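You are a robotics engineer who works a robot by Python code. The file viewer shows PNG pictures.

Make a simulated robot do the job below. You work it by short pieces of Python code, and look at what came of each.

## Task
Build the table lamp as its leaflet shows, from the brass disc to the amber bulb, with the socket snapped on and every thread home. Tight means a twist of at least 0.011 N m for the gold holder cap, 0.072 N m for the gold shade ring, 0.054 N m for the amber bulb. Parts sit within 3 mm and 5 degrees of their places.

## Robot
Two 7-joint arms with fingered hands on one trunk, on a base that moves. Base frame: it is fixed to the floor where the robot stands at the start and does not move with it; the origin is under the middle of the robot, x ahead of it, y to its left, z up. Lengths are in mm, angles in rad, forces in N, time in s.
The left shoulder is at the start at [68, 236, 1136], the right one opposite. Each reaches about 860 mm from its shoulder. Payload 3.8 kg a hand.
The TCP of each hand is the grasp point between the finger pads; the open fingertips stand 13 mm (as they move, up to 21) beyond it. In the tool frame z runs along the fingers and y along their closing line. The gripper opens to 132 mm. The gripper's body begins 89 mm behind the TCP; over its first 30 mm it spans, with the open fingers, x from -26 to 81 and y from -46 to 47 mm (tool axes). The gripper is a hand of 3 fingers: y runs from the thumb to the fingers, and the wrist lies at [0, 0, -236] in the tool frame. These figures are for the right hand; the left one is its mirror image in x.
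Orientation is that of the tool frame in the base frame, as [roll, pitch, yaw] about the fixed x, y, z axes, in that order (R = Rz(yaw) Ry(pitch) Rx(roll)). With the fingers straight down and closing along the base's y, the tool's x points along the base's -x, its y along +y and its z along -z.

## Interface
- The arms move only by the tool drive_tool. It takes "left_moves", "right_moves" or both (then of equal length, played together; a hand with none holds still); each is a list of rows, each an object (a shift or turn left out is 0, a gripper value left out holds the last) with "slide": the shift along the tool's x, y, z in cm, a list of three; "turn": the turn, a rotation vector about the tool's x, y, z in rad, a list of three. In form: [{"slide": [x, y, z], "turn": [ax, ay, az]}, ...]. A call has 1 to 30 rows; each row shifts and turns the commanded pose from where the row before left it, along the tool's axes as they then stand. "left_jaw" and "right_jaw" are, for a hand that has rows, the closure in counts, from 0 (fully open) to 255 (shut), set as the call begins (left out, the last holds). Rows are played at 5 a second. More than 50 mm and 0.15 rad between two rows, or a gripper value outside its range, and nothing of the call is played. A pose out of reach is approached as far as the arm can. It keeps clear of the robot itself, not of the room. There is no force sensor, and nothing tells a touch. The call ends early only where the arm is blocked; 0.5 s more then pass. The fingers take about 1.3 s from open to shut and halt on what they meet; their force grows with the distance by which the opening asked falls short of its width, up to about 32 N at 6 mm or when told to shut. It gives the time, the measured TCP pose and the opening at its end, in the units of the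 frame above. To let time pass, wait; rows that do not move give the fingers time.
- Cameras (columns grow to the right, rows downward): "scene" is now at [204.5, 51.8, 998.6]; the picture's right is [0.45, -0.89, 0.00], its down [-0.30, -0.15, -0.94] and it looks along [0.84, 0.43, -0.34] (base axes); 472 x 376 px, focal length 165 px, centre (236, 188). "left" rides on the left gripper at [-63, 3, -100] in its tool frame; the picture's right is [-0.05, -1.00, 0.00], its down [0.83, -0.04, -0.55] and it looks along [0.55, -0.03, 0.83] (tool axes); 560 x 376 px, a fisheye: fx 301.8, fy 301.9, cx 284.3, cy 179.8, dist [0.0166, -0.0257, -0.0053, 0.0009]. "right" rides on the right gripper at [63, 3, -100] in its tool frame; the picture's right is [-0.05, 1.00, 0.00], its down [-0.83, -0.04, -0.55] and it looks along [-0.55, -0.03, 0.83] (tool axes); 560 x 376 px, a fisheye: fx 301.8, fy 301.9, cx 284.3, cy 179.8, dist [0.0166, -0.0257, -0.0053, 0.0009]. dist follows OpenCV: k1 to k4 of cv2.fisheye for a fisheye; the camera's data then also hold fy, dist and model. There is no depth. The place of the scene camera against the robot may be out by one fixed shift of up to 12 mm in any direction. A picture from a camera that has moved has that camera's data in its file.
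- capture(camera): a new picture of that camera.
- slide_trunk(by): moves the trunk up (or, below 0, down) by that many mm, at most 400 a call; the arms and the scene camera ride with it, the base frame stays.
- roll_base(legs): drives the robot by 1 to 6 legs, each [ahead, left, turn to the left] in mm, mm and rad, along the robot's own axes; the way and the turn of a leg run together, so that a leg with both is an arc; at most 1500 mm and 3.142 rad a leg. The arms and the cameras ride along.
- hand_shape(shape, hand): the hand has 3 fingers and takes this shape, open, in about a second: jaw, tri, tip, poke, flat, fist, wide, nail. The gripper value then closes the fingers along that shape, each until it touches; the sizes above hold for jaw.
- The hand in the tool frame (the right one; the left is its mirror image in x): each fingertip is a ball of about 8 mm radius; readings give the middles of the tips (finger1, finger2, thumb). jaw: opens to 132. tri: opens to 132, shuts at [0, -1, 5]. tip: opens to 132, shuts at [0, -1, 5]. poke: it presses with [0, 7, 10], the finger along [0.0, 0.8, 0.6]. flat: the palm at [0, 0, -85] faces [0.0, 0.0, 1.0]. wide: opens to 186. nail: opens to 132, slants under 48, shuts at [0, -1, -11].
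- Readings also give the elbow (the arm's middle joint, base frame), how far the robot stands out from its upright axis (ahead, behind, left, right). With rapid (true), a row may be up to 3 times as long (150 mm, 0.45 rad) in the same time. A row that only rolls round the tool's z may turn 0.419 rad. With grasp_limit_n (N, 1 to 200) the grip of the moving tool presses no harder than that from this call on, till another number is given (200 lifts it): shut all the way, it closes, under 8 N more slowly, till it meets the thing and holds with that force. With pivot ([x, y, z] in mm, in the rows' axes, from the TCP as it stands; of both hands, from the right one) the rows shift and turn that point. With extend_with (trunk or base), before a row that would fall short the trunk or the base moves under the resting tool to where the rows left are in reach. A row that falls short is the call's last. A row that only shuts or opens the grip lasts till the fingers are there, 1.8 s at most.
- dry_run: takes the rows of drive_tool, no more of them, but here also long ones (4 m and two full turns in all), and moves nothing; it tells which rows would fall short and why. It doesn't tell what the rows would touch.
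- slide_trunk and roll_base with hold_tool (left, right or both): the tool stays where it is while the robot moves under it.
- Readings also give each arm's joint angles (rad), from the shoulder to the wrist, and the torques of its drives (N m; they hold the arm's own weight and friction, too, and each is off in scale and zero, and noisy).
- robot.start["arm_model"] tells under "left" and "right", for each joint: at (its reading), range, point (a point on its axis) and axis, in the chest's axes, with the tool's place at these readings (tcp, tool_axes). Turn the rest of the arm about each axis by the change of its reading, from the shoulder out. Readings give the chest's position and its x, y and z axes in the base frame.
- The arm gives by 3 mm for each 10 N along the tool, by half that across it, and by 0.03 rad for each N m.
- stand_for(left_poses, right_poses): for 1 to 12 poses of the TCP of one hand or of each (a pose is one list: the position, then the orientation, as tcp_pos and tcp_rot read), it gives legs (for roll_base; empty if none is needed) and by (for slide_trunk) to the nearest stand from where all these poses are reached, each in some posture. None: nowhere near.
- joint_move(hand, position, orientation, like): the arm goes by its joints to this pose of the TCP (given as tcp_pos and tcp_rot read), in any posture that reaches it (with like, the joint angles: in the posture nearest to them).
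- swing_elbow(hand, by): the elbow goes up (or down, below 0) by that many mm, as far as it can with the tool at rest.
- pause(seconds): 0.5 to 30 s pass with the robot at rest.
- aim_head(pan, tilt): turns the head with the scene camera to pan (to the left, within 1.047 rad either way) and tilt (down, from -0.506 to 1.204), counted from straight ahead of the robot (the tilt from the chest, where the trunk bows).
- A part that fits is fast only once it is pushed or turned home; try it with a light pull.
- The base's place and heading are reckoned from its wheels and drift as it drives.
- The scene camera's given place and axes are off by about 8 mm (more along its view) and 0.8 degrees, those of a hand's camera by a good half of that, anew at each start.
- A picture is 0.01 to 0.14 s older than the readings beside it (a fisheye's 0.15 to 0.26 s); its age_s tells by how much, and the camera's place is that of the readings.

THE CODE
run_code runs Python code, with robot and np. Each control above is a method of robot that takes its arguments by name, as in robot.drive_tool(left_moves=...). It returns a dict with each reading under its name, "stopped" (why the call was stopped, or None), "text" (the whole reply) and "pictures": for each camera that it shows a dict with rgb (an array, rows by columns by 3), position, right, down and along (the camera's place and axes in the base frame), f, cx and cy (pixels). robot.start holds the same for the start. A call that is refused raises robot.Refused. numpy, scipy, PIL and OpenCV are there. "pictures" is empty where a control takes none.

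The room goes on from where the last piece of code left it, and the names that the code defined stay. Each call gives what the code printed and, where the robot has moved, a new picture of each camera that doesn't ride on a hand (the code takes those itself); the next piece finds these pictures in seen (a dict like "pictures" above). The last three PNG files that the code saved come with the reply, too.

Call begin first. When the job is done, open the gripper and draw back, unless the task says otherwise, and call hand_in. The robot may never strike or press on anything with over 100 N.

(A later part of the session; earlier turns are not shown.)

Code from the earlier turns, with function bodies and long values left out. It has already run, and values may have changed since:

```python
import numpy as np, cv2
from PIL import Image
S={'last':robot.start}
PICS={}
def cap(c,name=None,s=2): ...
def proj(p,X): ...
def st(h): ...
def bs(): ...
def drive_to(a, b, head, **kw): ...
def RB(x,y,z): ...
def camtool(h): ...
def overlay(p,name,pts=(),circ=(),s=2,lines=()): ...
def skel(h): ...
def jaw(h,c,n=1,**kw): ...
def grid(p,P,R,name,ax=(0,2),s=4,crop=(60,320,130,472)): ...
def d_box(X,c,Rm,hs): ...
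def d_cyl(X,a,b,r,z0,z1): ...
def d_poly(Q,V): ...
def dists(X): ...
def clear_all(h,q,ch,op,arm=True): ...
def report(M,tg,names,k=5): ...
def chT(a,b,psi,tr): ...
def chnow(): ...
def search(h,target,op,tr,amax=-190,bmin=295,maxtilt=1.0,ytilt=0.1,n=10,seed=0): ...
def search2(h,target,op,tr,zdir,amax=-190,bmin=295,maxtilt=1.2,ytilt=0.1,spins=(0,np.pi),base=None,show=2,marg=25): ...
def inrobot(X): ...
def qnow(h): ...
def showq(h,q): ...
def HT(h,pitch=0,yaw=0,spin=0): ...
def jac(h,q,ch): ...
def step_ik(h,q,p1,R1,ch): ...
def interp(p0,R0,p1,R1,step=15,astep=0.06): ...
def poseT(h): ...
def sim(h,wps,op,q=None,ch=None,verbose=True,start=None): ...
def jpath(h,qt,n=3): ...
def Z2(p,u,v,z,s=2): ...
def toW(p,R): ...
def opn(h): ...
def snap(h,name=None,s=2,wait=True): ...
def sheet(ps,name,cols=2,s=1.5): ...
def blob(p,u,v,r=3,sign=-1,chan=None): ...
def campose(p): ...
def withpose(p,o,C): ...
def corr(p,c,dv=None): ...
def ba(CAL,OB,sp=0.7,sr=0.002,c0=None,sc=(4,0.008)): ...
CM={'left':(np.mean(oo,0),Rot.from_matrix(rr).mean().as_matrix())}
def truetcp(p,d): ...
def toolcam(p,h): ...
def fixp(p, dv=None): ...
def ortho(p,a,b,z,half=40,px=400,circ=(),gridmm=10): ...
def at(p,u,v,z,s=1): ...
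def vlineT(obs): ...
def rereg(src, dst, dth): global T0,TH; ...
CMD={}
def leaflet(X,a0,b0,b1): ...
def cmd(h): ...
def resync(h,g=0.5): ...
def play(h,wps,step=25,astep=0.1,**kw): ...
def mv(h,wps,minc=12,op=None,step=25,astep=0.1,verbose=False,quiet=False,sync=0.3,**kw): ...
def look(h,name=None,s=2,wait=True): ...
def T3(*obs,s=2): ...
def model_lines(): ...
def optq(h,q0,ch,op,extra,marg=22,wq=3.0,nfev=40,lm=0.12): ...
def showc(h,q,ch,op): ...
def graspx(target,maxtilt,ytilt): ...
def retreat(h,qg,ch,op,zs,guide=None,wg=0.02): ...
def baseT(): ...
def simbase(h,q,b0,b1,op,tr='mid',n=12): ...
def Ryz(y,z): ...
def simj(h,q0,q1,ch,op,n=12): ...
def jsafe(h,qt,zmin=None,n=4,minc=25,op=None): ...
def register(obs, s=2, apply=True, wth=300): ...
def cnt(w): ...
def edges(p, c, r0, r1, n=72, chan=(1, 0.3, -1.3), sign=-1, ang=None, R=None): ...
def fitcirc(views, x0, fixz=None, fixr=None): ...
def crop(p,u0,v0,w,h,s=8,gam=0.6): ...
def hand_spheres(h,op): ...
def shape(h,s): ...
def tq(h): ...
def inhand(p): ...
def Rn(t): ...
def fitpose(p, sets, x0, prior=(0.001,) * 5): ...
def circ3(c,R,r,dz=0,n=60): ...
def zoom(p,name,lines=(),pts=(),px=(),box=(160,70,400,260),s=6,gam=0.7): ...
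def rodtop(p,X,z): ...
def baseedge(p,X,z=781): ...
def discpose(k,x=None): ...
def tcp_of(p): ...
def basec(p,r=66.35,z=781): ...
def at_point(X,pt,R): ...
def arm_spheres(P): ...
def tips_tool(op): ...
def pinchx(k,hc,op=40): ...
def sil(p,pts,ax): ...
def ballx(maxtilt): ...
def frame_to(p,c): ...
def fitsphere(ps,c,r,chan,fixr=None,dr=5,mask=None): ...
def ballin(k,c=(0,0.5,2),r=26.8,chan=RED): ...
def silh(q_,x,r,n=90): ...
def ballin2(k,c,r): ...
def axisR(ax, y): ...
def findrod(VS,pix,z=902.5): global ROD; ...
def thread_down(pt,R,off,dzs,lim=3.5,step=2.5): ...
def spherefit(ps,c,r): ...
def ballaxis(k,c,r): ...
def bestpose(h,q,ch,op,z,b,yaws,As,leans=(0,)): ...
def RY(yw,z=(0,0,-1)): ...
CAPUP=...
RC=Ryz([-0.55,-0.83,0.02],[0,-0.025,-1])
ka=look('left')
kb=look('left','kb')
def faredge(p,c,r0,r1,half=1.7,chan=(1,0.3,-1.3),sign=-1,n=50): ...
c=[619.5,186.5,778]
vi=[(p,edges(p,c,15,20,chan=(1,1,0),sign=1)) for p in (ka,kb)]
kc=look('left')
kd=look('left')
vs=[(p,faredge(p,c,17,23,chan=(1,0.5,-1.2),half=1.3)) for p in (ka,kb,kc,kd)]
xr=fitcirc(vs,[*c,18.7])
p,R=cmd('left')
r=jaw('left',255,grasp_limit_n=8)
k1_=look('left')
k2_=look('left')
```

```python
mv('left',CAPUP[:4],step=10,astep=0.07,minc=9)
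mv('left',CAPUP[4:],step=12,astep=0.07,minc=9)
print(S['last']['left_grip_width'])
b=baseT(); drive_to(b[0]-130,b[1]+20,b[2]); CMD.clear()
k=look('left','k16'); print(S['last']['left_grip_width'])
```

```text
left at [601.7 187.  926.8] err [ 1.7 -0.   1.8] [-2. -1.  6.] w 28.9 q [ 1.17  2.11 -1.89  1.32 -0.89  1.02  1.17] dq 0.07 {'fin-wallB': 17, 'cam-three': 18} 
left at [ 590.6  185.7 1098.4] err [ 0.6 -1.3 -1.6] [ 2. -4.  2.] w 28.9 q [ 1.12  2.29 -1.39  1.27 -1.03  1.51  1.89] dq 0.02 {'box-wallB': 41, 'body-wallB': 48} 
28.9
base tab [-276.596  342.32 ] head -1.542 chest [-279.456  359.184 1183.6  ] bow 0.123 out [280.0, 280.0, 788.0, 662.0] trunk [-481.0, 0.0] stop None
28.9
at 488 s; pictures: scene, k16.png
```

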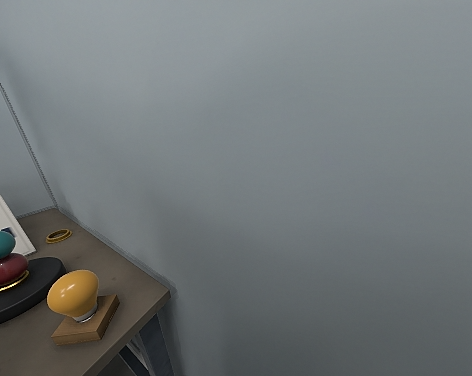

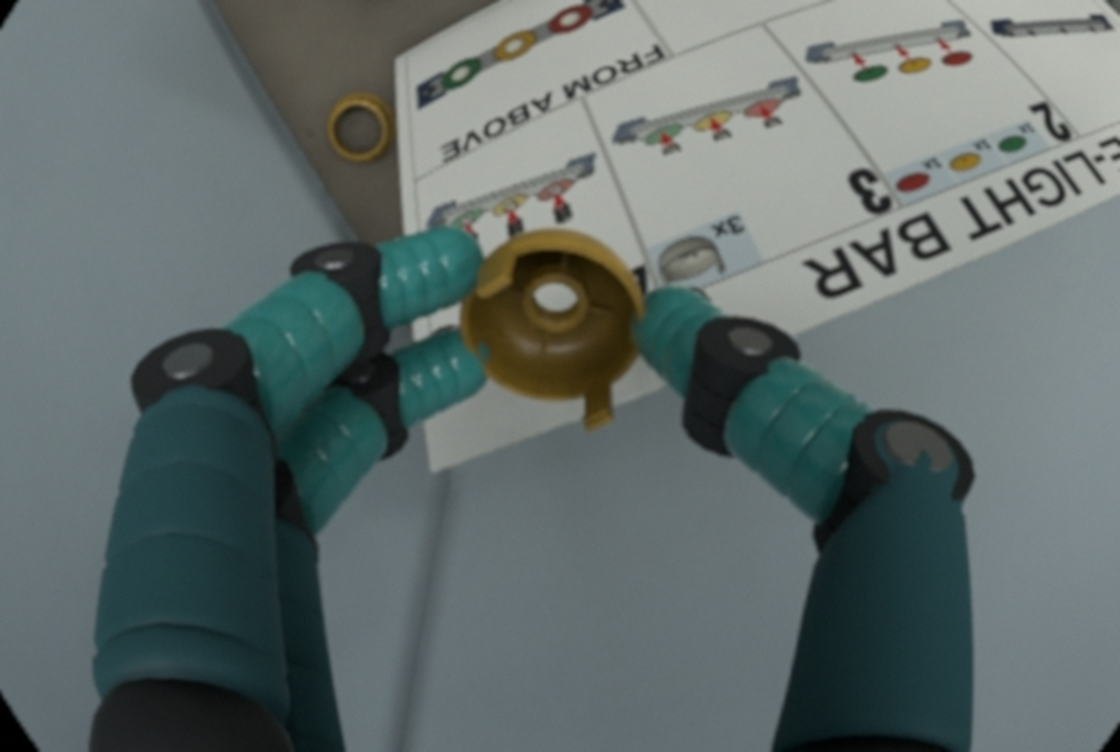

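```python
import inspect
k=look('left','k17'); Image.fromarray(crop(k,170,60,240,250,5,0.7)).save('o1.png'); s=cap('scene','s2'); print(st('left'),bs())
```

```text
left tcp [ 886.6  139.8 1098.4] tab [ 461.933  207.993 1098.4  ] rpy [-3.138 -0.003 -0.153] w 28.9 q [ 1.122  2.286 -1.393  1.272 -1.026  1.51   1.887] elb [ 238.  405. 1339.] stop None t 489.0
base tab [-276.784  342.388] head -1.542 chest [-279.268  359.117 1183.6  ] bow 0.124 out [280.0, 280.0, 788.0, 662.0] trunk [-481.0, 0.0] stop None
None None
at 489 s; pictures: scene, k17.png, o1.png, s2.png
```

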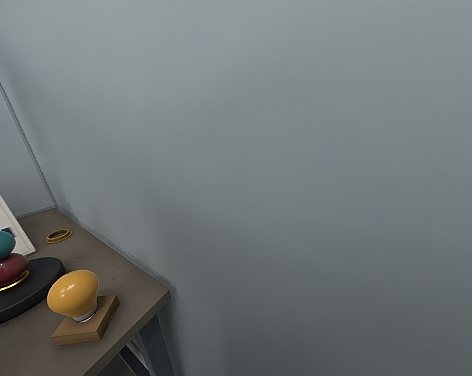

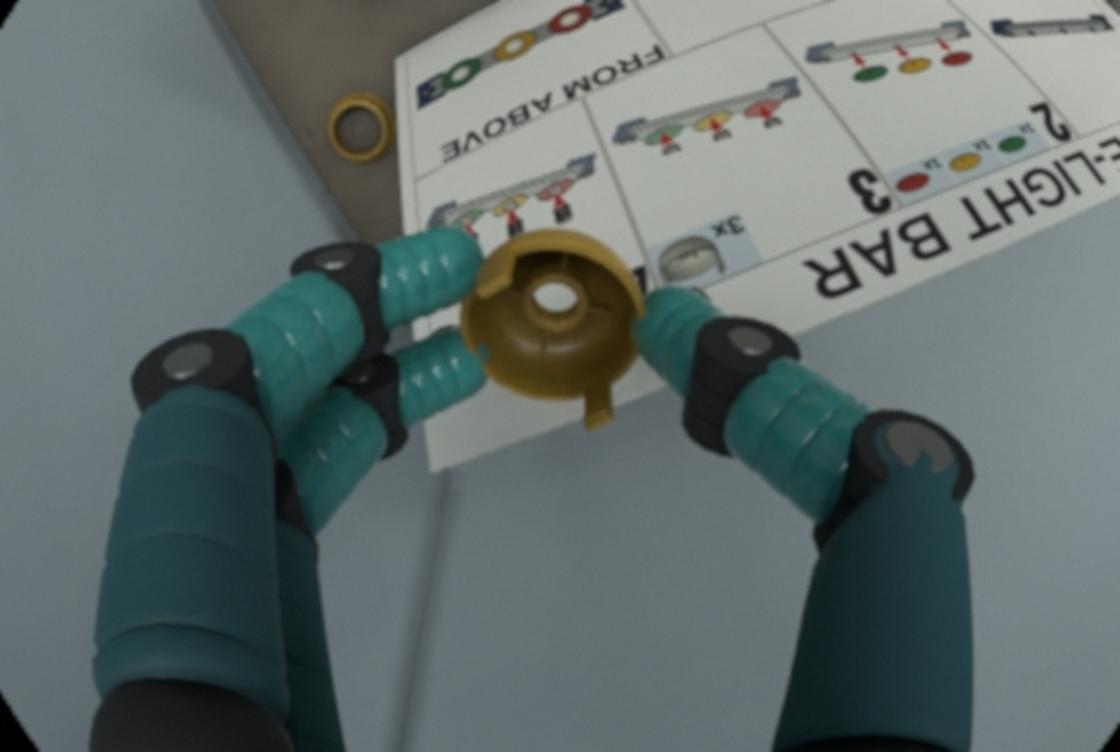

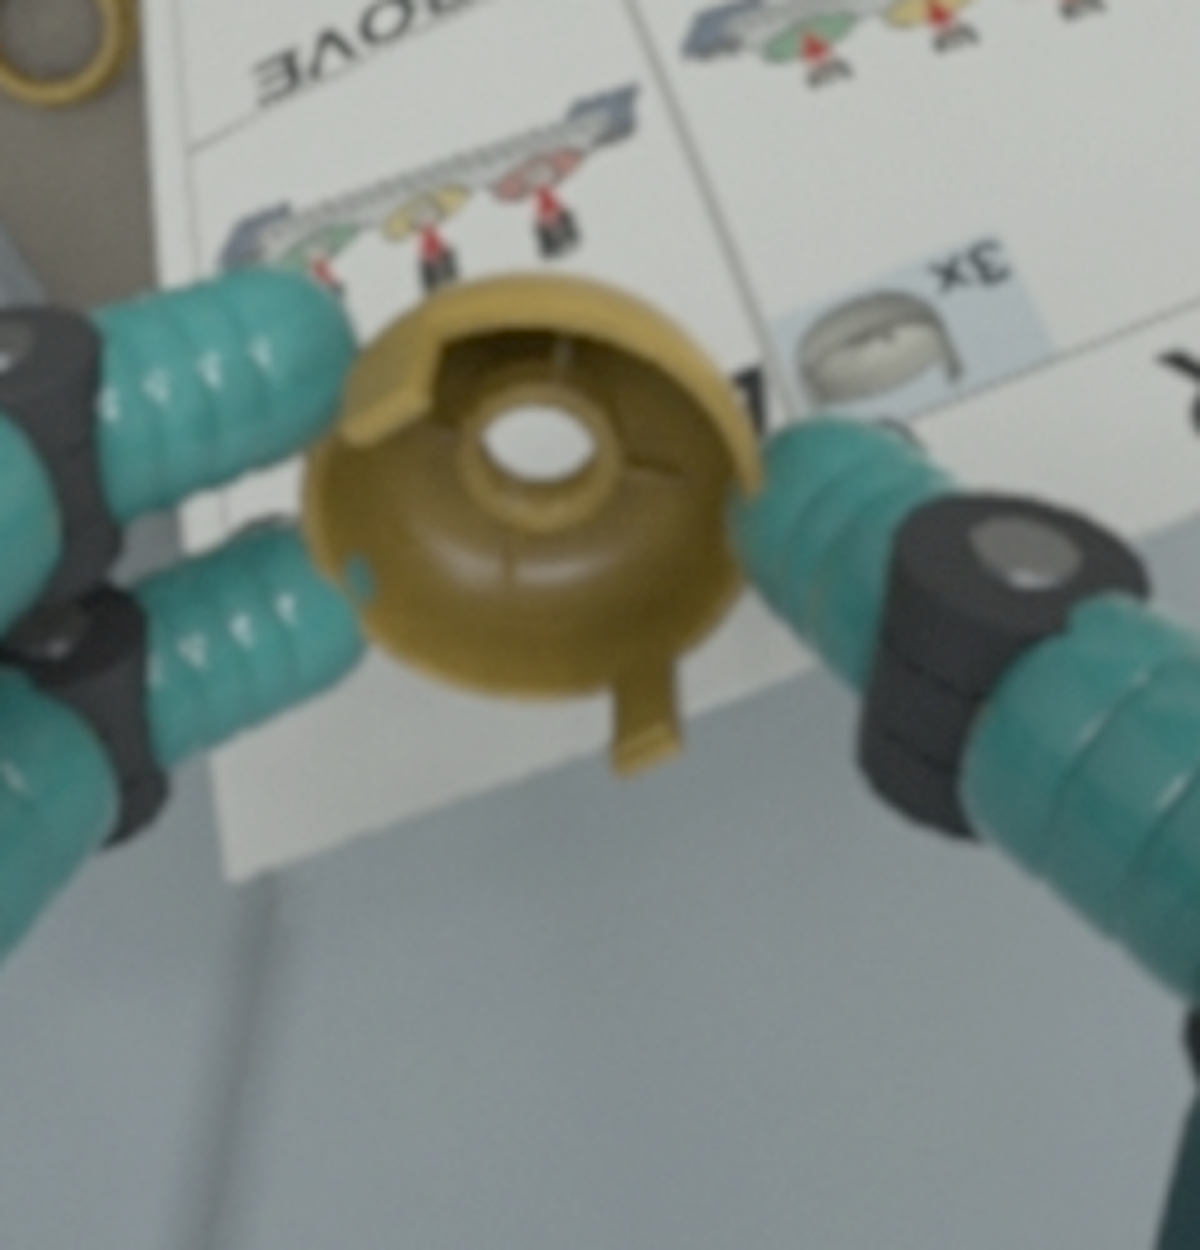

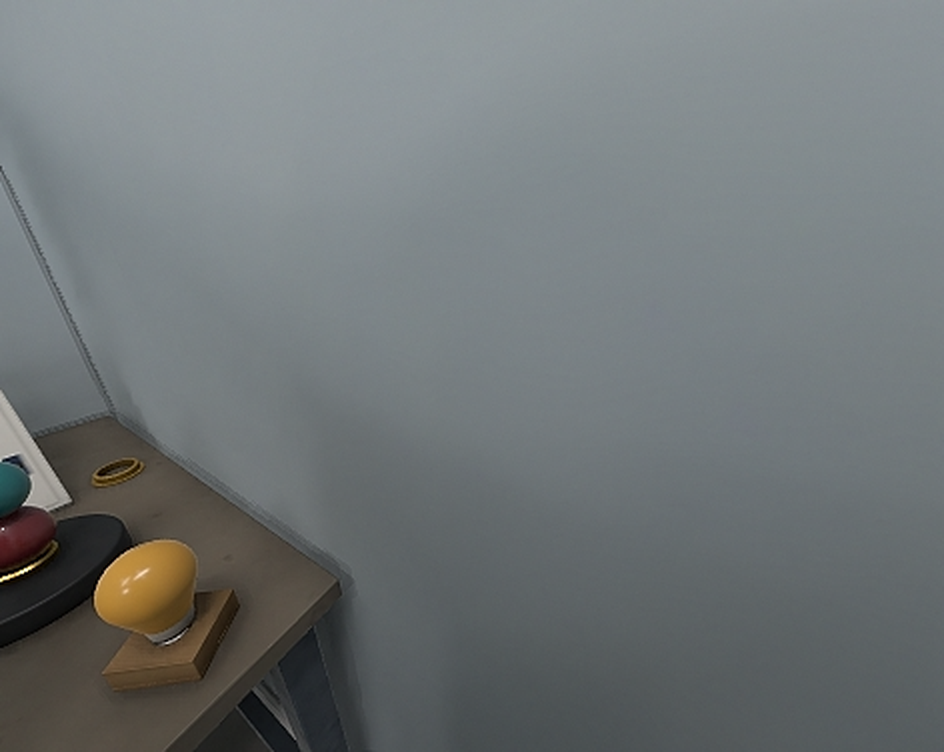

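```python
p=inhand(PICS['k17'])
def cp(L,u0=170,v0=60,s=5): return np.array([[u0+(u+.5)/s-.5,v0+(v+.5)/s-.5] for u,v in L])
far=cp([(305,490),(380,640),(450,682),(530,700),(600,693),(700,640),(735,600)])
near=cp([(450,338),(520,328),(600,340),(660,375),(710,430)])
x,e=fitpose(p,[(far,18.3,0),(near,16.3,0)],[0,0,0,0,0]); print(x,e)
for it in range(2):
    R=Rn(x[3:5])
    e1=edges(p,x[:3],17,20,n=120,R=R,chan=(1,0.3,-1.3)); 
    e2=edges(p,x[:3],15,17.5,n=120,R=R,chan=(1,1,1),sign=1)
    a1=np.degrees(e1[:,3]); a2=np.degrees(e2[:,3])
    m1=((a1>290)|(a1<45))&~((a1>310)&(a1<345)); m2=(a2>160)&(a2<250)
    x,e=fitpose(p,[(e1[m1],18.3,0),(e2[m2],16.3,0)],x); print(x,e)
R=Rn(x[3:5])
zoom(p,'o1',lines=[circ3(x[:3],R,18.3),circ3(x[:3],R,16.3),circ3(x[:3],R,5,17),circ3(x[:3],R,5,12),circ3(x[:3],R,7,12)],px=np.r_[e1[m1,:2],e2[m2,:2]],box=(210,95,350,225),s=9)
print(CM)
```

```text
[1.447 1.971 4.78  0.075 0.004] 0.03
[ 0.353  1.673  2.781  0.01  -0.013] 0.04
[ 0.126  1.645  2.347  0.005 -0.021] 0.05
{'left': (array([-59.457,   1.408, -99.67 ]), array([[-0.048,  0.833,  0.551],
       [-0.999, -0.039, -0.027],
       [-0.001, -0.551,  0.834]]))}
at 489 s; pictures: o1.png
```

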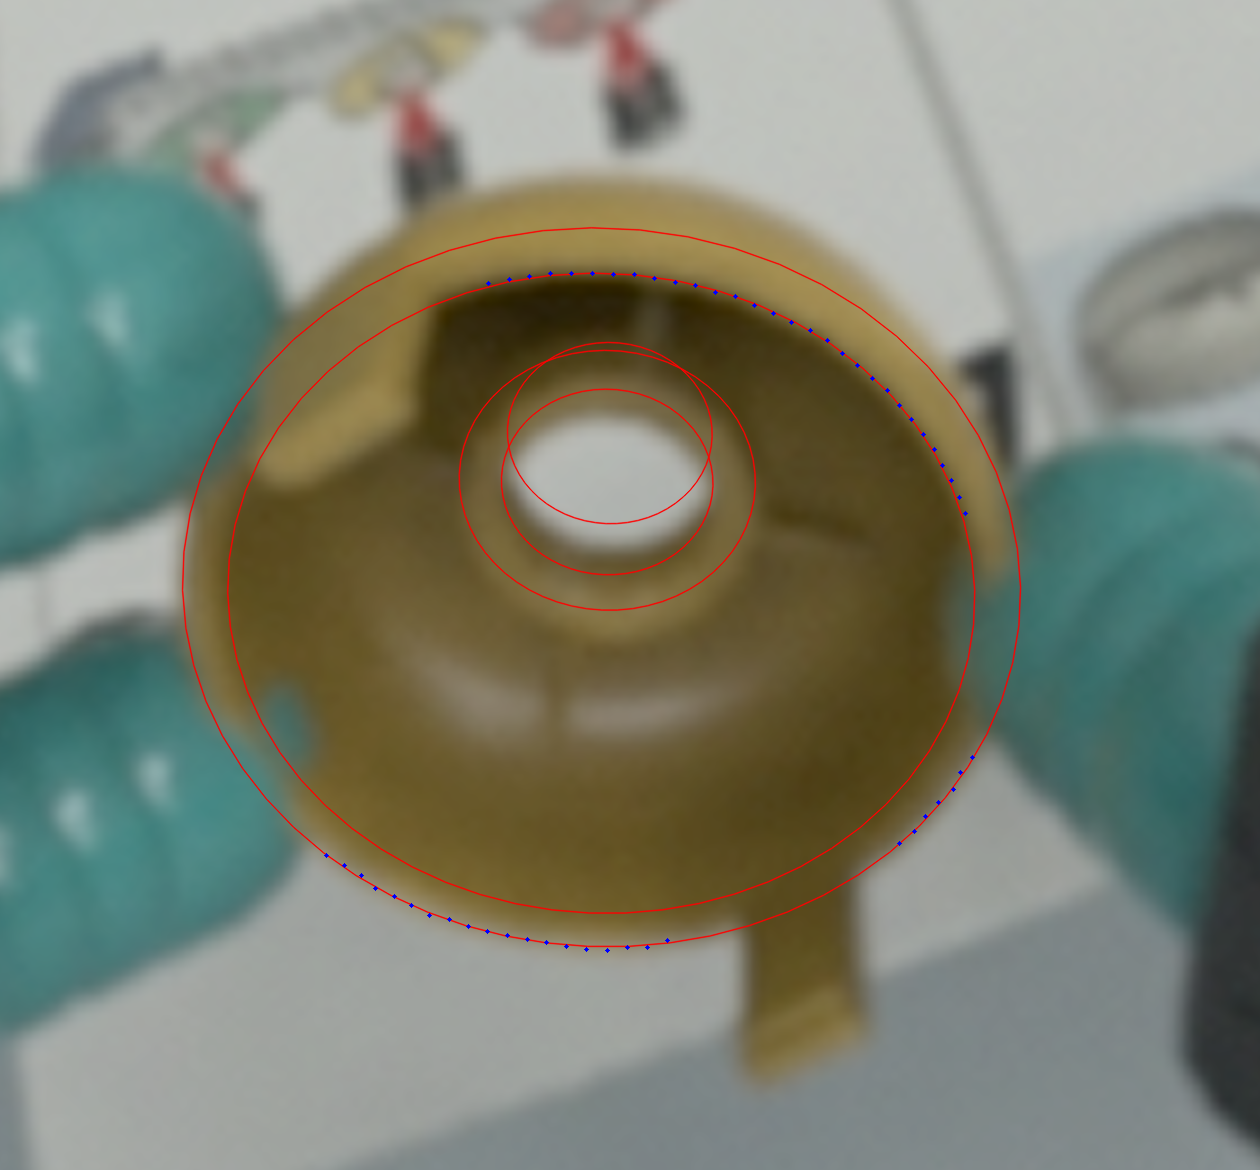

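```python
ims=[]
for n in ['k12','k13','ka','kb','kc','k14','k15','k16']:
    q=PICS[n]; t=tcp_of(q); print(n,t[0].round(1),t[1][:,2].round(3))
    ims.append(crop(q,190,70,180,170,2.7,0.7))
sheet(ims,'o1',4,1)
```

```text
k12 [ 363.2 1107.  1088.7] [-0.004 -0.004 -1.   ]
k13 [ 522.9 1174.6 1085. ] [ 0.048  0.008 -0.999]
ka [117.8 150.3 984.4] [ 0.001  0.001 -1.   ]
kb [615.  187.8 813.3] [ 0.    -0.002 -1.   ]
kc [ 619.  1062.4  847. ] [ 0.032  0.    -0.999]
k14 [ 285.9  329.4 1095.6] [ 0.046 -0.005 -0.999]
k15 [ 591.1  198.  1098. ] [-0.001  0.005 -1.   ]
k16 [ 461.9  207.4 1098.4] [ 0.003  0.002 -1.   ]
at 489 s; pictures: o1.png
```

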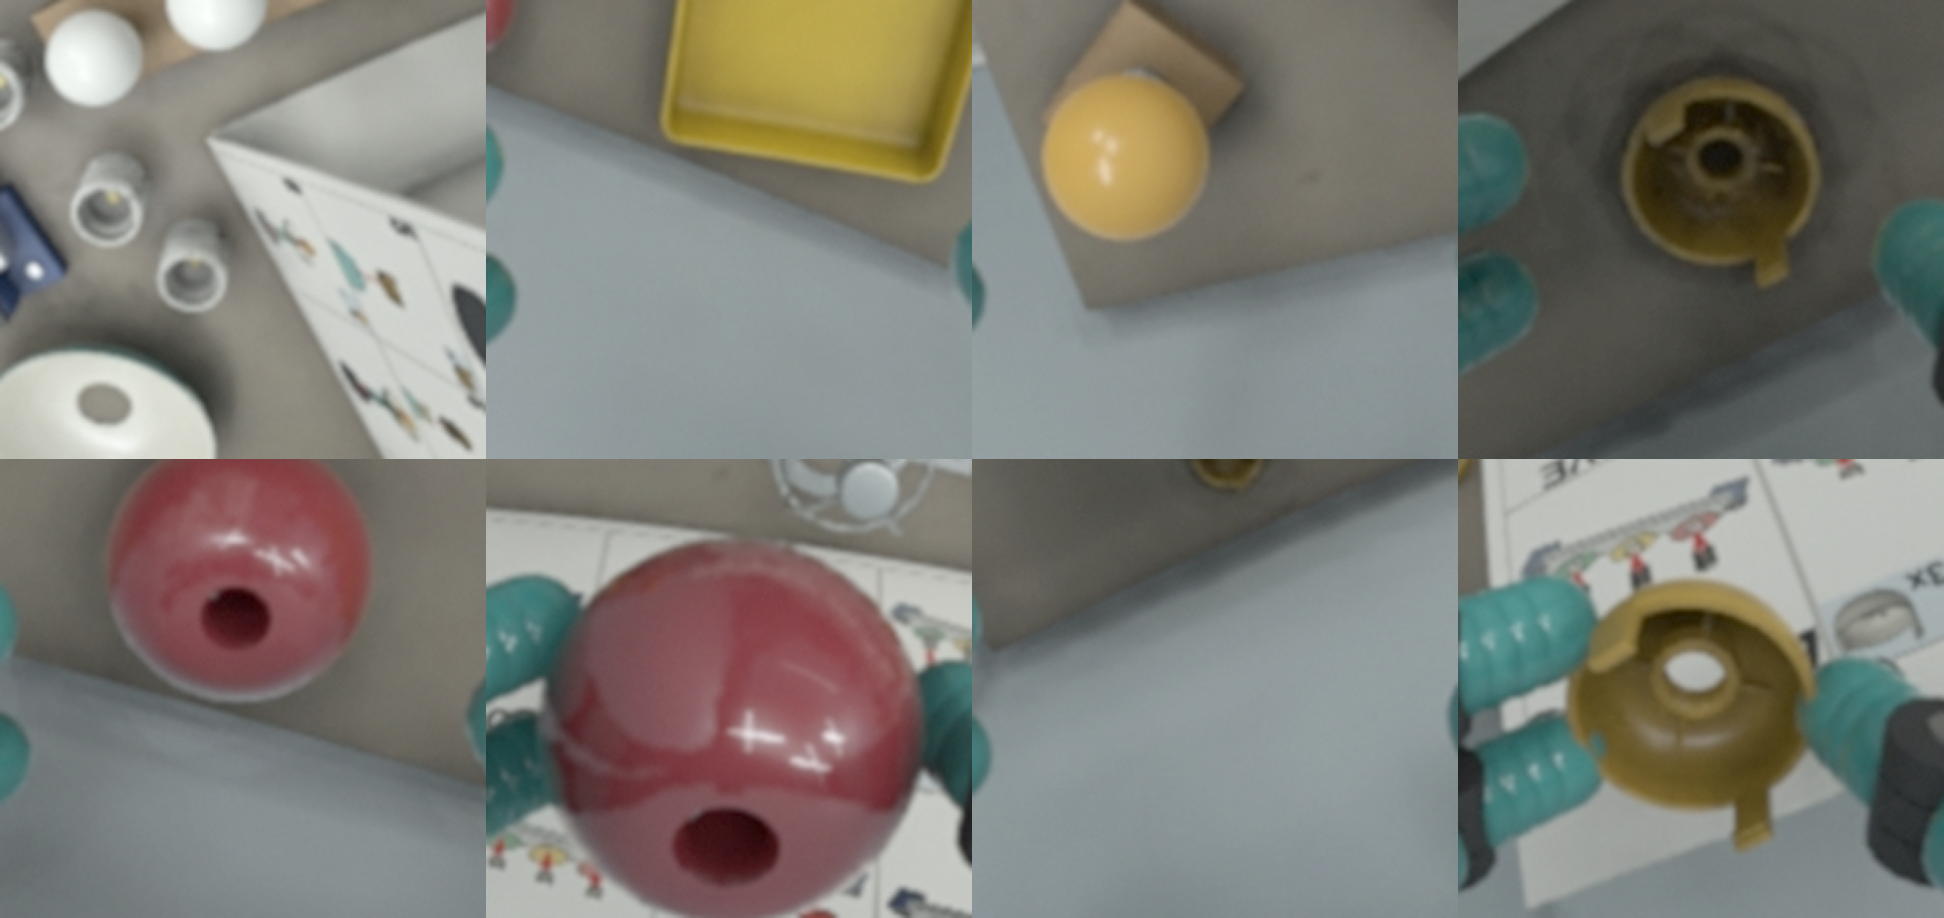

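```python
q=PICS['kb']; c=at(q,190+(1722-1458)/2.7,70+175/2.7,777); print(c)
xq=np.array([*c,0,0])
for it in range(3):
    e1=edges(q,xq[:3],16.8,20,n=120,chan=(1,0.3,-1.3)); e2=edges(q,xq[:3],15,17.5,n=120,chan=(1,1,1),sign=1)
    Rq=tcp_of(q)[1]; t0=np.arctan2(Rq[1,0],Rq[0,0])
    a1=np.degrees(-(e1[:,3]-t0))%360; a2=np.degrees(-(e2[:,3]-t0))%360
    m1=((a1>270)|(a1<80))&~((a1>305)&(a1<345)); m2=(a2>165)&(a2<270)
    xq,e=fitpose(q,[(e1[m1],18.3,0),(e2[m2],16.3,0)],xq,prior=(1e-3,1e-3,1e-3,1e3,1e3)); print(xq,e)
xf,e=fitpose(q,[(e1[m1],18.3,0),(e2[m2],16.3,0)],xq); print('free',xf,e)
I=np.eye(3)
zoom(q,'o1',lines=[circ3(xq[:3],I,18.3),circ3(xq[:3],I,16.3),circ3(xq[:3],I,5,-10),circ3(xq[:3],I,7,-10)],px=np.r_[e1[m1,:2],e2[m2,:2]],box=(240,90,335,185),s=12,gam=0.55)
zoom(p,'o2',box=(210,95,350,225),s=9,gam=0.6)
```

```text
[619.871 188.51  777.   ]
[620.582 187.593 776.145  -0.      0.   ] 0.05
[621.007 187.335 775.419   0.      0.   ] 0.08
[621.02  187.333 775.408   0.      0.   ] 0.1
free [620.729 187.466 776.097   0.011   0.016] 0.07
at 489 s; pictures: o1.png, o2.png
```

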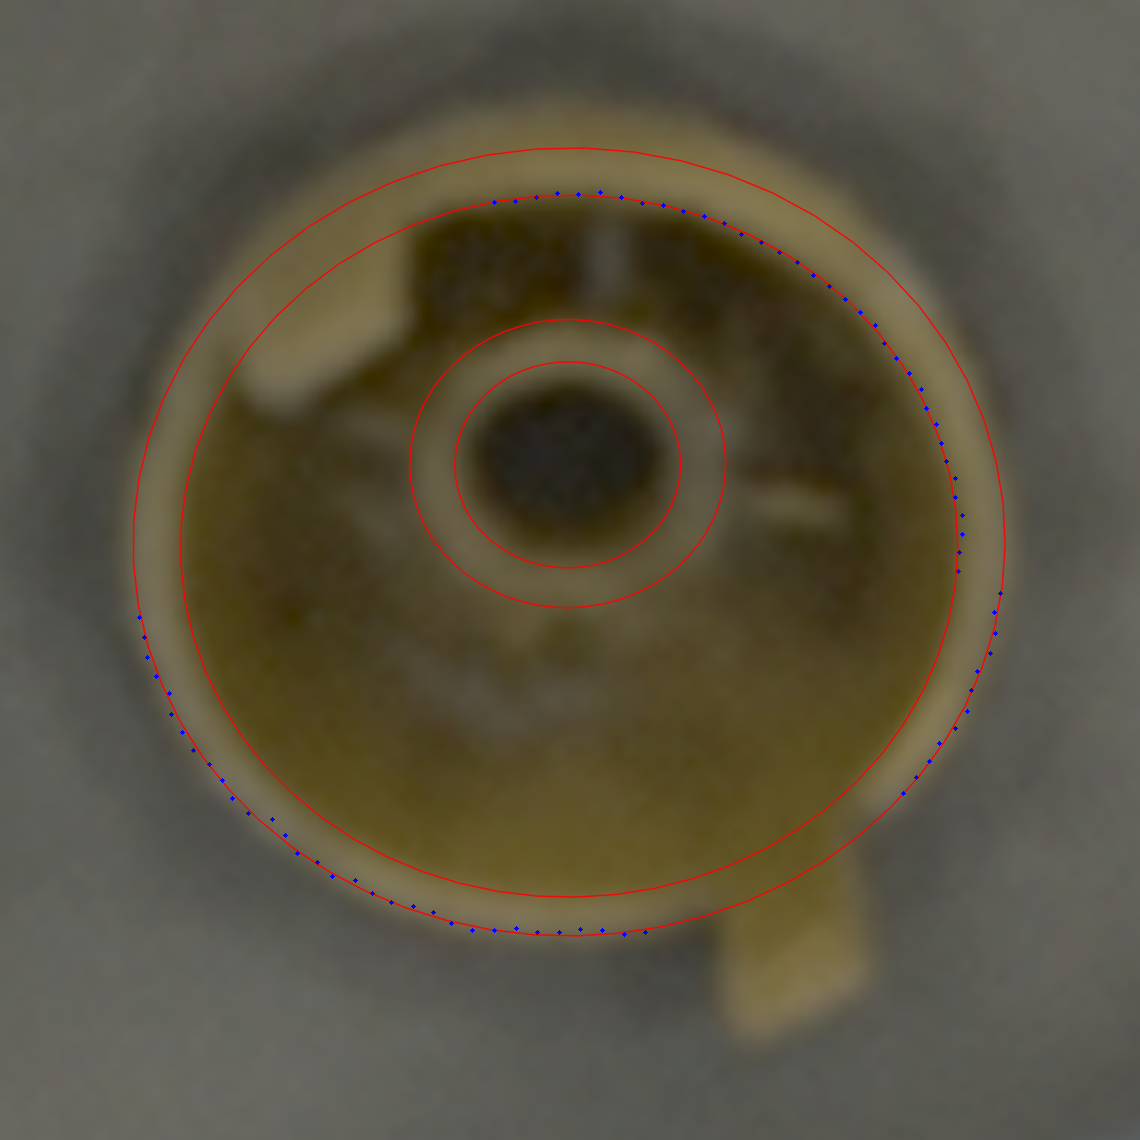

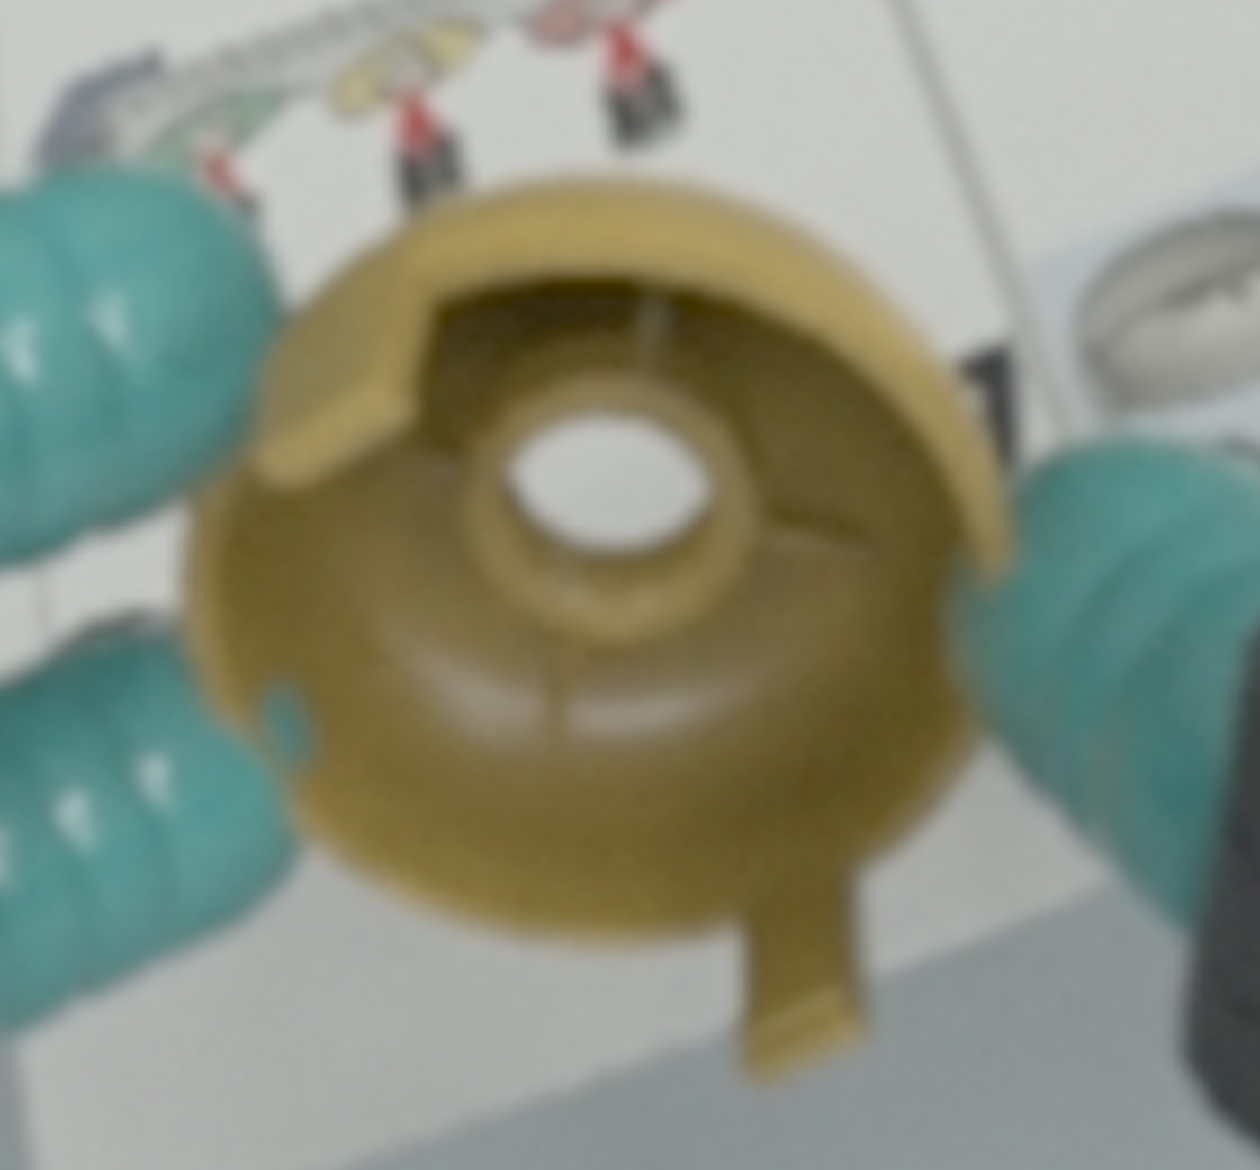

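```python
CAPX=x.copy(); CAPAX=Rn(x[3:5])[:,2]; CAPB=x[:3]+15.7*CAPAX; print(CAPB,CAPAX)
for tr in ['mid','top']:
  for (a,b) in [(-445,385),(-465,390),(-485,395)]:
    ch=chT(a,b,-1.6,tr); 
    print(tr,a,b)
    R0=RY(0.9)
    ok,w,q_=sim('left',[(np.array([259,158,1000.]),R0),(np.array([259,158,922.]),R0)]+[(np.array([259,158,920.]),RY(0.9+t)) for t in [1,2,3,4]],30,ch=ch,verbose=True)
```

```text
[-0.203  1.573 18.044] [-0.021 -0.005  1.   ]
mid -445 385
 -> [ 259.  158. 1000.] err 0.0 q [ 1.26  2.37 -1.48  1.45 -0.96  1.32  1.61] lim 0.2 elb [  66.  379. 1295.] {'tip-rod': 84, 'tip-red': 90, 'fin-rod': 94, 'cam-yard': 96}
 -> [259. 158. 922.] err 0.0 q [ 1.27  2.29 -1.67  1.51 -0.94  1.1   1.6 ] lim 0.28 elb [  78.  363. 1279.] {'tip-red': 12, 'tip-rod': 13, 'fin-red': 22, 'fin-rod': 23}
 -> [259. 158. 920.] err 0.0 q [ 1.4   2.29 -1.75  1.5  -1.02  1.13  0.64] lim 0.27 elb [  81.  371. 1268.] {'tip-red': 10, 'tip-rod': 12, 'fin-red': 20, 'fin-rod': 22}
 -> [259. 158. 920.] err 0.0 q [ 1.53  2.3  -1.81  1.5  -1.08  1.18 -0.34] lim 0.26 elb [  84.  378. 1258.] {'tip-red': 10, 'tip-rod': 12, 'fin-red': 20, 'fin-rod': 22}
 -> [259. 158. 920.] err 0.0 q [ 1.64  2.31 -1.86  1.5  -1.14  1.22 -1.31] lim 0.25 elb [  86.  385. 1248.] {'tip-red': 10, 'tip-rod': 12, 'fin-red': 20, 'fin-rod': 22}
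 -> [259. 158. 920.] err 0.0 q [ 1.75  2.33 -1.91  1.5  -1.2   1.26 -2.3 ] lim 0.24 elb [  88.  390. 1238.] {'tip-red': 10, 'tip-rod': 12, 'fin-red': 20, 'fin-rod': 22}
mid -465 390
 -> [ 259.  158. 1000.] err 0.0 q [ 1.26  2.31 -1.49  1.34 -0.95  1.34  1.55] lim 0.26 elb [  53.  369. 1287.] {'tip-rod': 84, 'tip-red': 90, 'fin-rod': 94, 'cam-yard': 96}
 -> [259. 158. 922.] err 0.0 q [ 1.26  2.24 -1.68  1.39 -0.91  1.12  1.54] lim 0.33 elb [  63.  354. 1271.] {'tip-red': 12, 'tip-rod': 13, 'fin-red': 22, 'fin-rod': 23}
 -> [259. 158. 920.] err 0.0 q [ 1.39  2.24 -1.75  1.39 -0.97  1.15  0.57] lim 0.32 elb [  66.  360. 1263.] {'tip-red': 10, 'tip-rod': 12, 'fin-red': 20, 'fin-rod': 22}
 -> [259. 158. 920.] err 0.0 q [ 1.51  2.25 -1.82  1.39 -1.03  1.18 -0.41] lim 0.32 elb [  69.  367. 1255.] {'tip-red': 10, 'tip-rod': 12, 'fin-red': 20, 'fin-rod': 22}
 -> [259. 158. 920.] err 0.0 q [ 1.62  2.26 -1.87  1.39 -1.09  1.22 -1.39] lim 0.31 elb [  71.  372. 1247.] {'tip-red': 10, 'tip-rod': 12, 'fin-red': 20, 'fin-rod': 22}
 -> [259. 158. 920.] err 0.0 q [ 1.72  2.27 -1.92  1.39 -1.14  1.25 -2.37] lim 0.3 elb [  72.  377. 1238.] {'tip-red': 10, 'tip-rod': 12, 'fin-red': 20, 'fin-rod': 22}
mid -485 395
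 -> [ 259.  158. 1000.] err 0.0 q [ 1.25  2.25 -1.49  1.21 -0.93  1.37  1.49] lim 0.32 elb [  41.  358. 1277.] {'tip-rod': 84, 'tip-red': 90, 'fin-rod': 94, 'cam-yard': 96}
 -> [259. 158. 922.] err 0.0 q [ 1.25  2.18 -1.69  1.27 -0.86  1.15  1.48] lim 0.39 elb [  49.  344. 1262.] {'tip-red': 12, 'tip-rod': 13, 'fin-red': 22, 'fin-rod': 23}
 -> [259. 158. 920.] err 0.0 q [ 1.36  2.18 -1.76  1.27 -0.91  1.17  0.49] lim 0.38 elb [  51.  348. 1256.] {'tip-red': 10, 'tip-rod': 12, 'fin-red': 20, 'fin-rod': 22}
 -> [259. 158. 920.] err 0.0 q [ 1.47  2.19 -1.82  1.27 -0.97  1.19 -0.49] lim 0.38 elb [  53.  353. 1251.] {'tip-red': 10, 'tip-rod': 12, 'fin-red': 20, 'fin-rod': 22}
 -> [259. 158. 920.] err 0.0 q [ 1.57  2.2  -1.88  1.27 -1.02  1.22 -1.47] lim 0.37 elb [  54.  357. 1245.] {'tip-red': 10, 'tip-rod': 12, 'fin-red': 20, 'fin-rod': 22}
 -> [259. 158. 920.] err 0.0 q [ 1.67  2.2  -1.93  1.26 -1.06  1.24 -2.45] lim 0.36 elb [  56.  361. 1239.] {'tip-red': 10, 'tip-rod': 12, 'fin-red': 20, 'fin-rod': 22}
top -445 385
 -> [ 259.  158. 1000.] err 0.0 q [ 1.13  2.16 -1.55  1.42 -1.05  1.25  1.71] lim 0.41 elb [  90.  392. 1317.] {'tip-rod': 84, 'tip-red': 90, 'fin-rod': 94, 'cam-yard': 96}
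 -> [259. 158. 922.] err 0.0 q [ 1.08  2.06 -1.71  1.43 -0.99  1.02  1.68] lim 0.51 elb [  99.  367. 1300.] {'tip-red': 12, 'tip-rod': 13, 'fin-red': 22, 'fin-rod': 23}
 -> [259. 158. 920.] err 0.0 q [ 1.13  2.06 -1.75  1.43 -1.    1.02  0.69] lim 0.51 elb [ 100.  368. 1298.] {'tip-red': 10, 'tip-rod': 12, 'fin-red': 20, 'fin-rod': 22}
 -> [259. 158. 920.] err 0.0 q [ 1.18  2.06 -1.79  1.43 -1.01  1.03 -0.31] lim 0.51 elb [ 100.  369. 1297.] {'tip-red': 10, 'tip-rod': 12, 'fin-red': 20, 'fin-rod': 22}
 -> [259. 158. 920.] err 0.0 q [ 1.23  2.06 -1.83  1.43 -1.02  1.03 -1.31] lim 0.51 elb [ 100.  370. 1295.] {'tip-red': 10, 'tip-rod': 12, 'fin-red': 20, 'fin-rod': 22}
 -> [259. 158. 920.] err 0.0 q [ 1.27  2.06 -1.87  1.43 -1.04  1.04 -2.3 ] lim 0.5 elb [ 101.  371. 1294.] {'tip-red': 10, 'tip-rod': 12, 'fin-red': 20, 'fin-rod': 22}
top -465 390
 -> [ 259.  158. 1000.] err 0.0 q [ 1.13  2.1  -1.56  1.31 -1.02  1.27  1.64] lim 0.46 elb [  75.  382. 1309.] {'tip-rod': 84, 'tip-red': 90, 'fin-rod': 94, 'cam-yard': 96}
 -> [259. 158. 922.] err 0.0 q [ 1.07  2.01 -1.71  1.31 -0.94  1.05  1.61] lim 0.56 elb [  82.  359. 1291.] {'tip-red': 12, 'tip-rod': 13, 'fin-red': 22, 'fin-rod': 23}
 -> [259. 158. 920.] err 0.0 q [ 1.1   2.01 -1.74  1.31 -0.94  1.05  0.61] lim 0.56 elb [  82.  359. 1290.] {'tip-red': 10, 'tip-rod': 12, 'fin-red': 20, 'fin-rod': 22}
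 -> [259. 158. 920.] err 0.0 q [ 1.13  2.01 -1.77  1.31 -0.95  1.05 -0.39] lim 0.56 elb [  82.  359. 1290.] {'tip-red': 10, 'tip-rod': 12, 'fin-red': 20, 'fin-rod': 22}
 -> [259. 158. 920.] err 0.0 q [ 1.16  2.01 -1.79  1.31 -0.95  1.05 -1.39] lim 0.56 elb [  83.  360. 1289.] {'tip-red': 10, 'tip-rod': 12, 'fin-red': 20, 'fin-rod': 22}
 -> [259. 158. 920.] err 0.0 q [ 1.19  2.01 -1.82  1.31 -0.96  1.05 -2.39] lim 0.56 elb [  83.  360. 1289.] {'tip-red': 10, 'tip-rod': 12, 'fin-red': 20, 'fin-rod': 22}
top -485 395
 -> [ 259.  158. 1000.] err 0.0 q [ 1.12  2.04 -1.56  1.18 -1.    1.3   1.57] lim 0.52 elb [  59.  371. 1300.] {'tip-rod': 84, 'tip-red': 90, 'fin-rod': 94, 'cam-yard': 96}
 -> [259. 158. 922.] err 0.0 q [ 1.05  1.95 -1.71  1.18 -0.89  1.08  1.53] lim 0.61 elb [  65.  349. 1281.] {'tip-red': 12, 'tip-rod': 13, 'fin-red': 22, 'fin-rod': 23}
 -> [259. 158. 920.] err 0.0 q [ 1.05  1.95 -1.72  1.18 -0.88  1.08  0.53] lim 0.62 elb [  65.  349. 1280.] {'tip-red': 10, 'tip-rod': 12, 'fin-red': 20, 'fin-rod': 22}
 -> [259. 158. 920.] err 0.0 q [ 1.06  1.95 -1.72  1.18 -0.89  1.08 -0.47] lim 0.62 elb [  65.  349. 1280.] {'tip-red': 10, 'tip-rod': 12, 'fin-red': 20, 'fin-rod': 22}
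 -> [259. 158. 920.] err 0.0 q [ 1.07  1.95 -1.73  1.18 -0.89  1.08 -1.47] lim 0.62 elb [  65.  349. 1280.] {'tip-red': 10, 'tip-rod': 12, 'fin-red': 20, 'fin-rod': 22}
 -> [259. 158. 920.] err 0.0 q [ 1.07  1.95 -1.74  1.18 -0.89  1.08 -2.47] lim 0.53 elb [  65.  349. 1280.] {'tip-red': 10, 'tip-rod': 12, 'fin-red': 20, 'fin-rod': 22}
at 489 s; pictures: none, as the robot has not moved
```

```python
drive_to(-445,385,-1.6); CMD.clear(); st('left')
R0=RY(0.5)
mv('left',[(np.array([275,215,1090.]),R0),(np.array([285,200,1020.]),R0)],verbose=True)
k=look('left','m0')
```

```text
base tab [-446.65   385.111] head -1.601 chest [-446.722  403.522 1184.4  ] bow 0.123 out [280.0, 280.0, 788.0, 662.0] trunk [-481.0, 0.0] stop None
left tcp [ 718.5   81.6 1098.2] tab [ 284.056  210.132 1098.2  ] rpy [-3.139 -0.002 -0.208] w 29.3 q [ 1.122  2.286 -1.393  1.272 -1.026  1.51   1.887] elb [  69.  422. 1340.] stop None t 491.7
 -> [ 275.  215. 1090.] err 0.0 q [ 1.12  2.32 -1.42  1.35 -1.01  1.46  1.96] lim 0.24 elb [  68.  430. 1343.] {'tip-yard': 108, 'fin-yard': 114, 'fin-wallR': 155, 'cam-yard': 162}
 -> [ 285.  200. 1020.] err 0.0 q [ 1.12  2.23 -1.59  1.35 -0.98  1.28  1.95] lim 0.34 elb [  81.  407. 1326.] {'tip-yard': 103, 'fin-yard': 107, 'cam-yard': 137, 'tip-rod': 147}
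left at [ 284.6  202.  1019. ] err [-0.4  2.  -1. ] [ 2. -1. -1.] w 29.3 q [ 1.09  2.23 -1.57  1.35 -0.97  1.27  1.94] dq 0.04 {'cam-yard': 104, 'tip-rod': 105}
at 493 s; pictures: scene, m0.png
```

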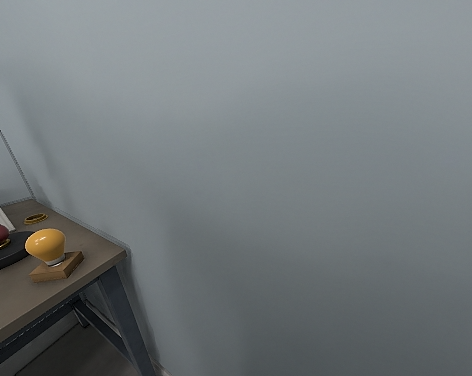

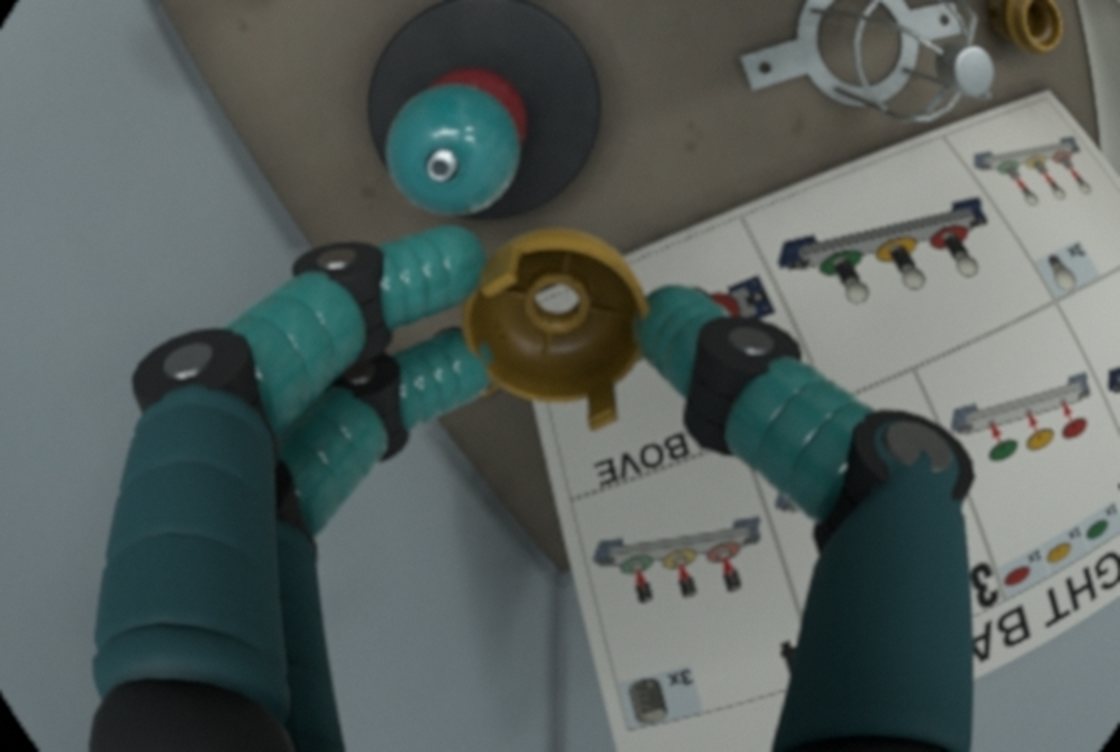

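```python
X=at(k,441,165,902.5,2); print(X)
VS=[]
for i,yw in enumerate([2.4,1.1,-0.2]):
    R=RY(yw); P=np.array([X[0],X[1],965.])+R@[8,0,0]
    mv('left',[(P,R)],astep=0.14); VS.append(look('left'))
pix=[(proj(v,X)[0]+.5)*1.5-.5 for v in VS]; print(pix)
sheet(VS,'o1',2,1.5)
```

```text
[262.707 162.57  902.5  ]
left at [257.9 158.1 964.7] err [ 1.1  0.9 -0.3] [ 1. -0.  4.] w 29.4 q [ 1.24  2.13 -1.71  1.43 -1.06  1.17  0.22] dq 0.01 {'tip-rod': 50, 'tip-red': 56} 
left at [266.3 155.6 966.5] err [-0.1  0.2  1.5] [2. 1. 5.] w 29.2 q [ 1.16  2.11 -1.66  1.38 -1.02  1.17  1.47] dq 0.01 {'tip-rod': 50, 'tip-red': 57} 
left at [270.9 163.4 965.8] err [ 0.3 -0.7  0.8] [1. 1. 3.] w 29.2 q [ 1.07  2.11 -1.61  1.37 -0.97  1.15  2.73] dq 0.01 {'tip-rod': 50, 'tip-red': 56} 
[array([424.462, 146.443]), array([424.102, 143.806]), array([423.681, 143.156])]
at 503 s; pictures: scene, o1.png
```

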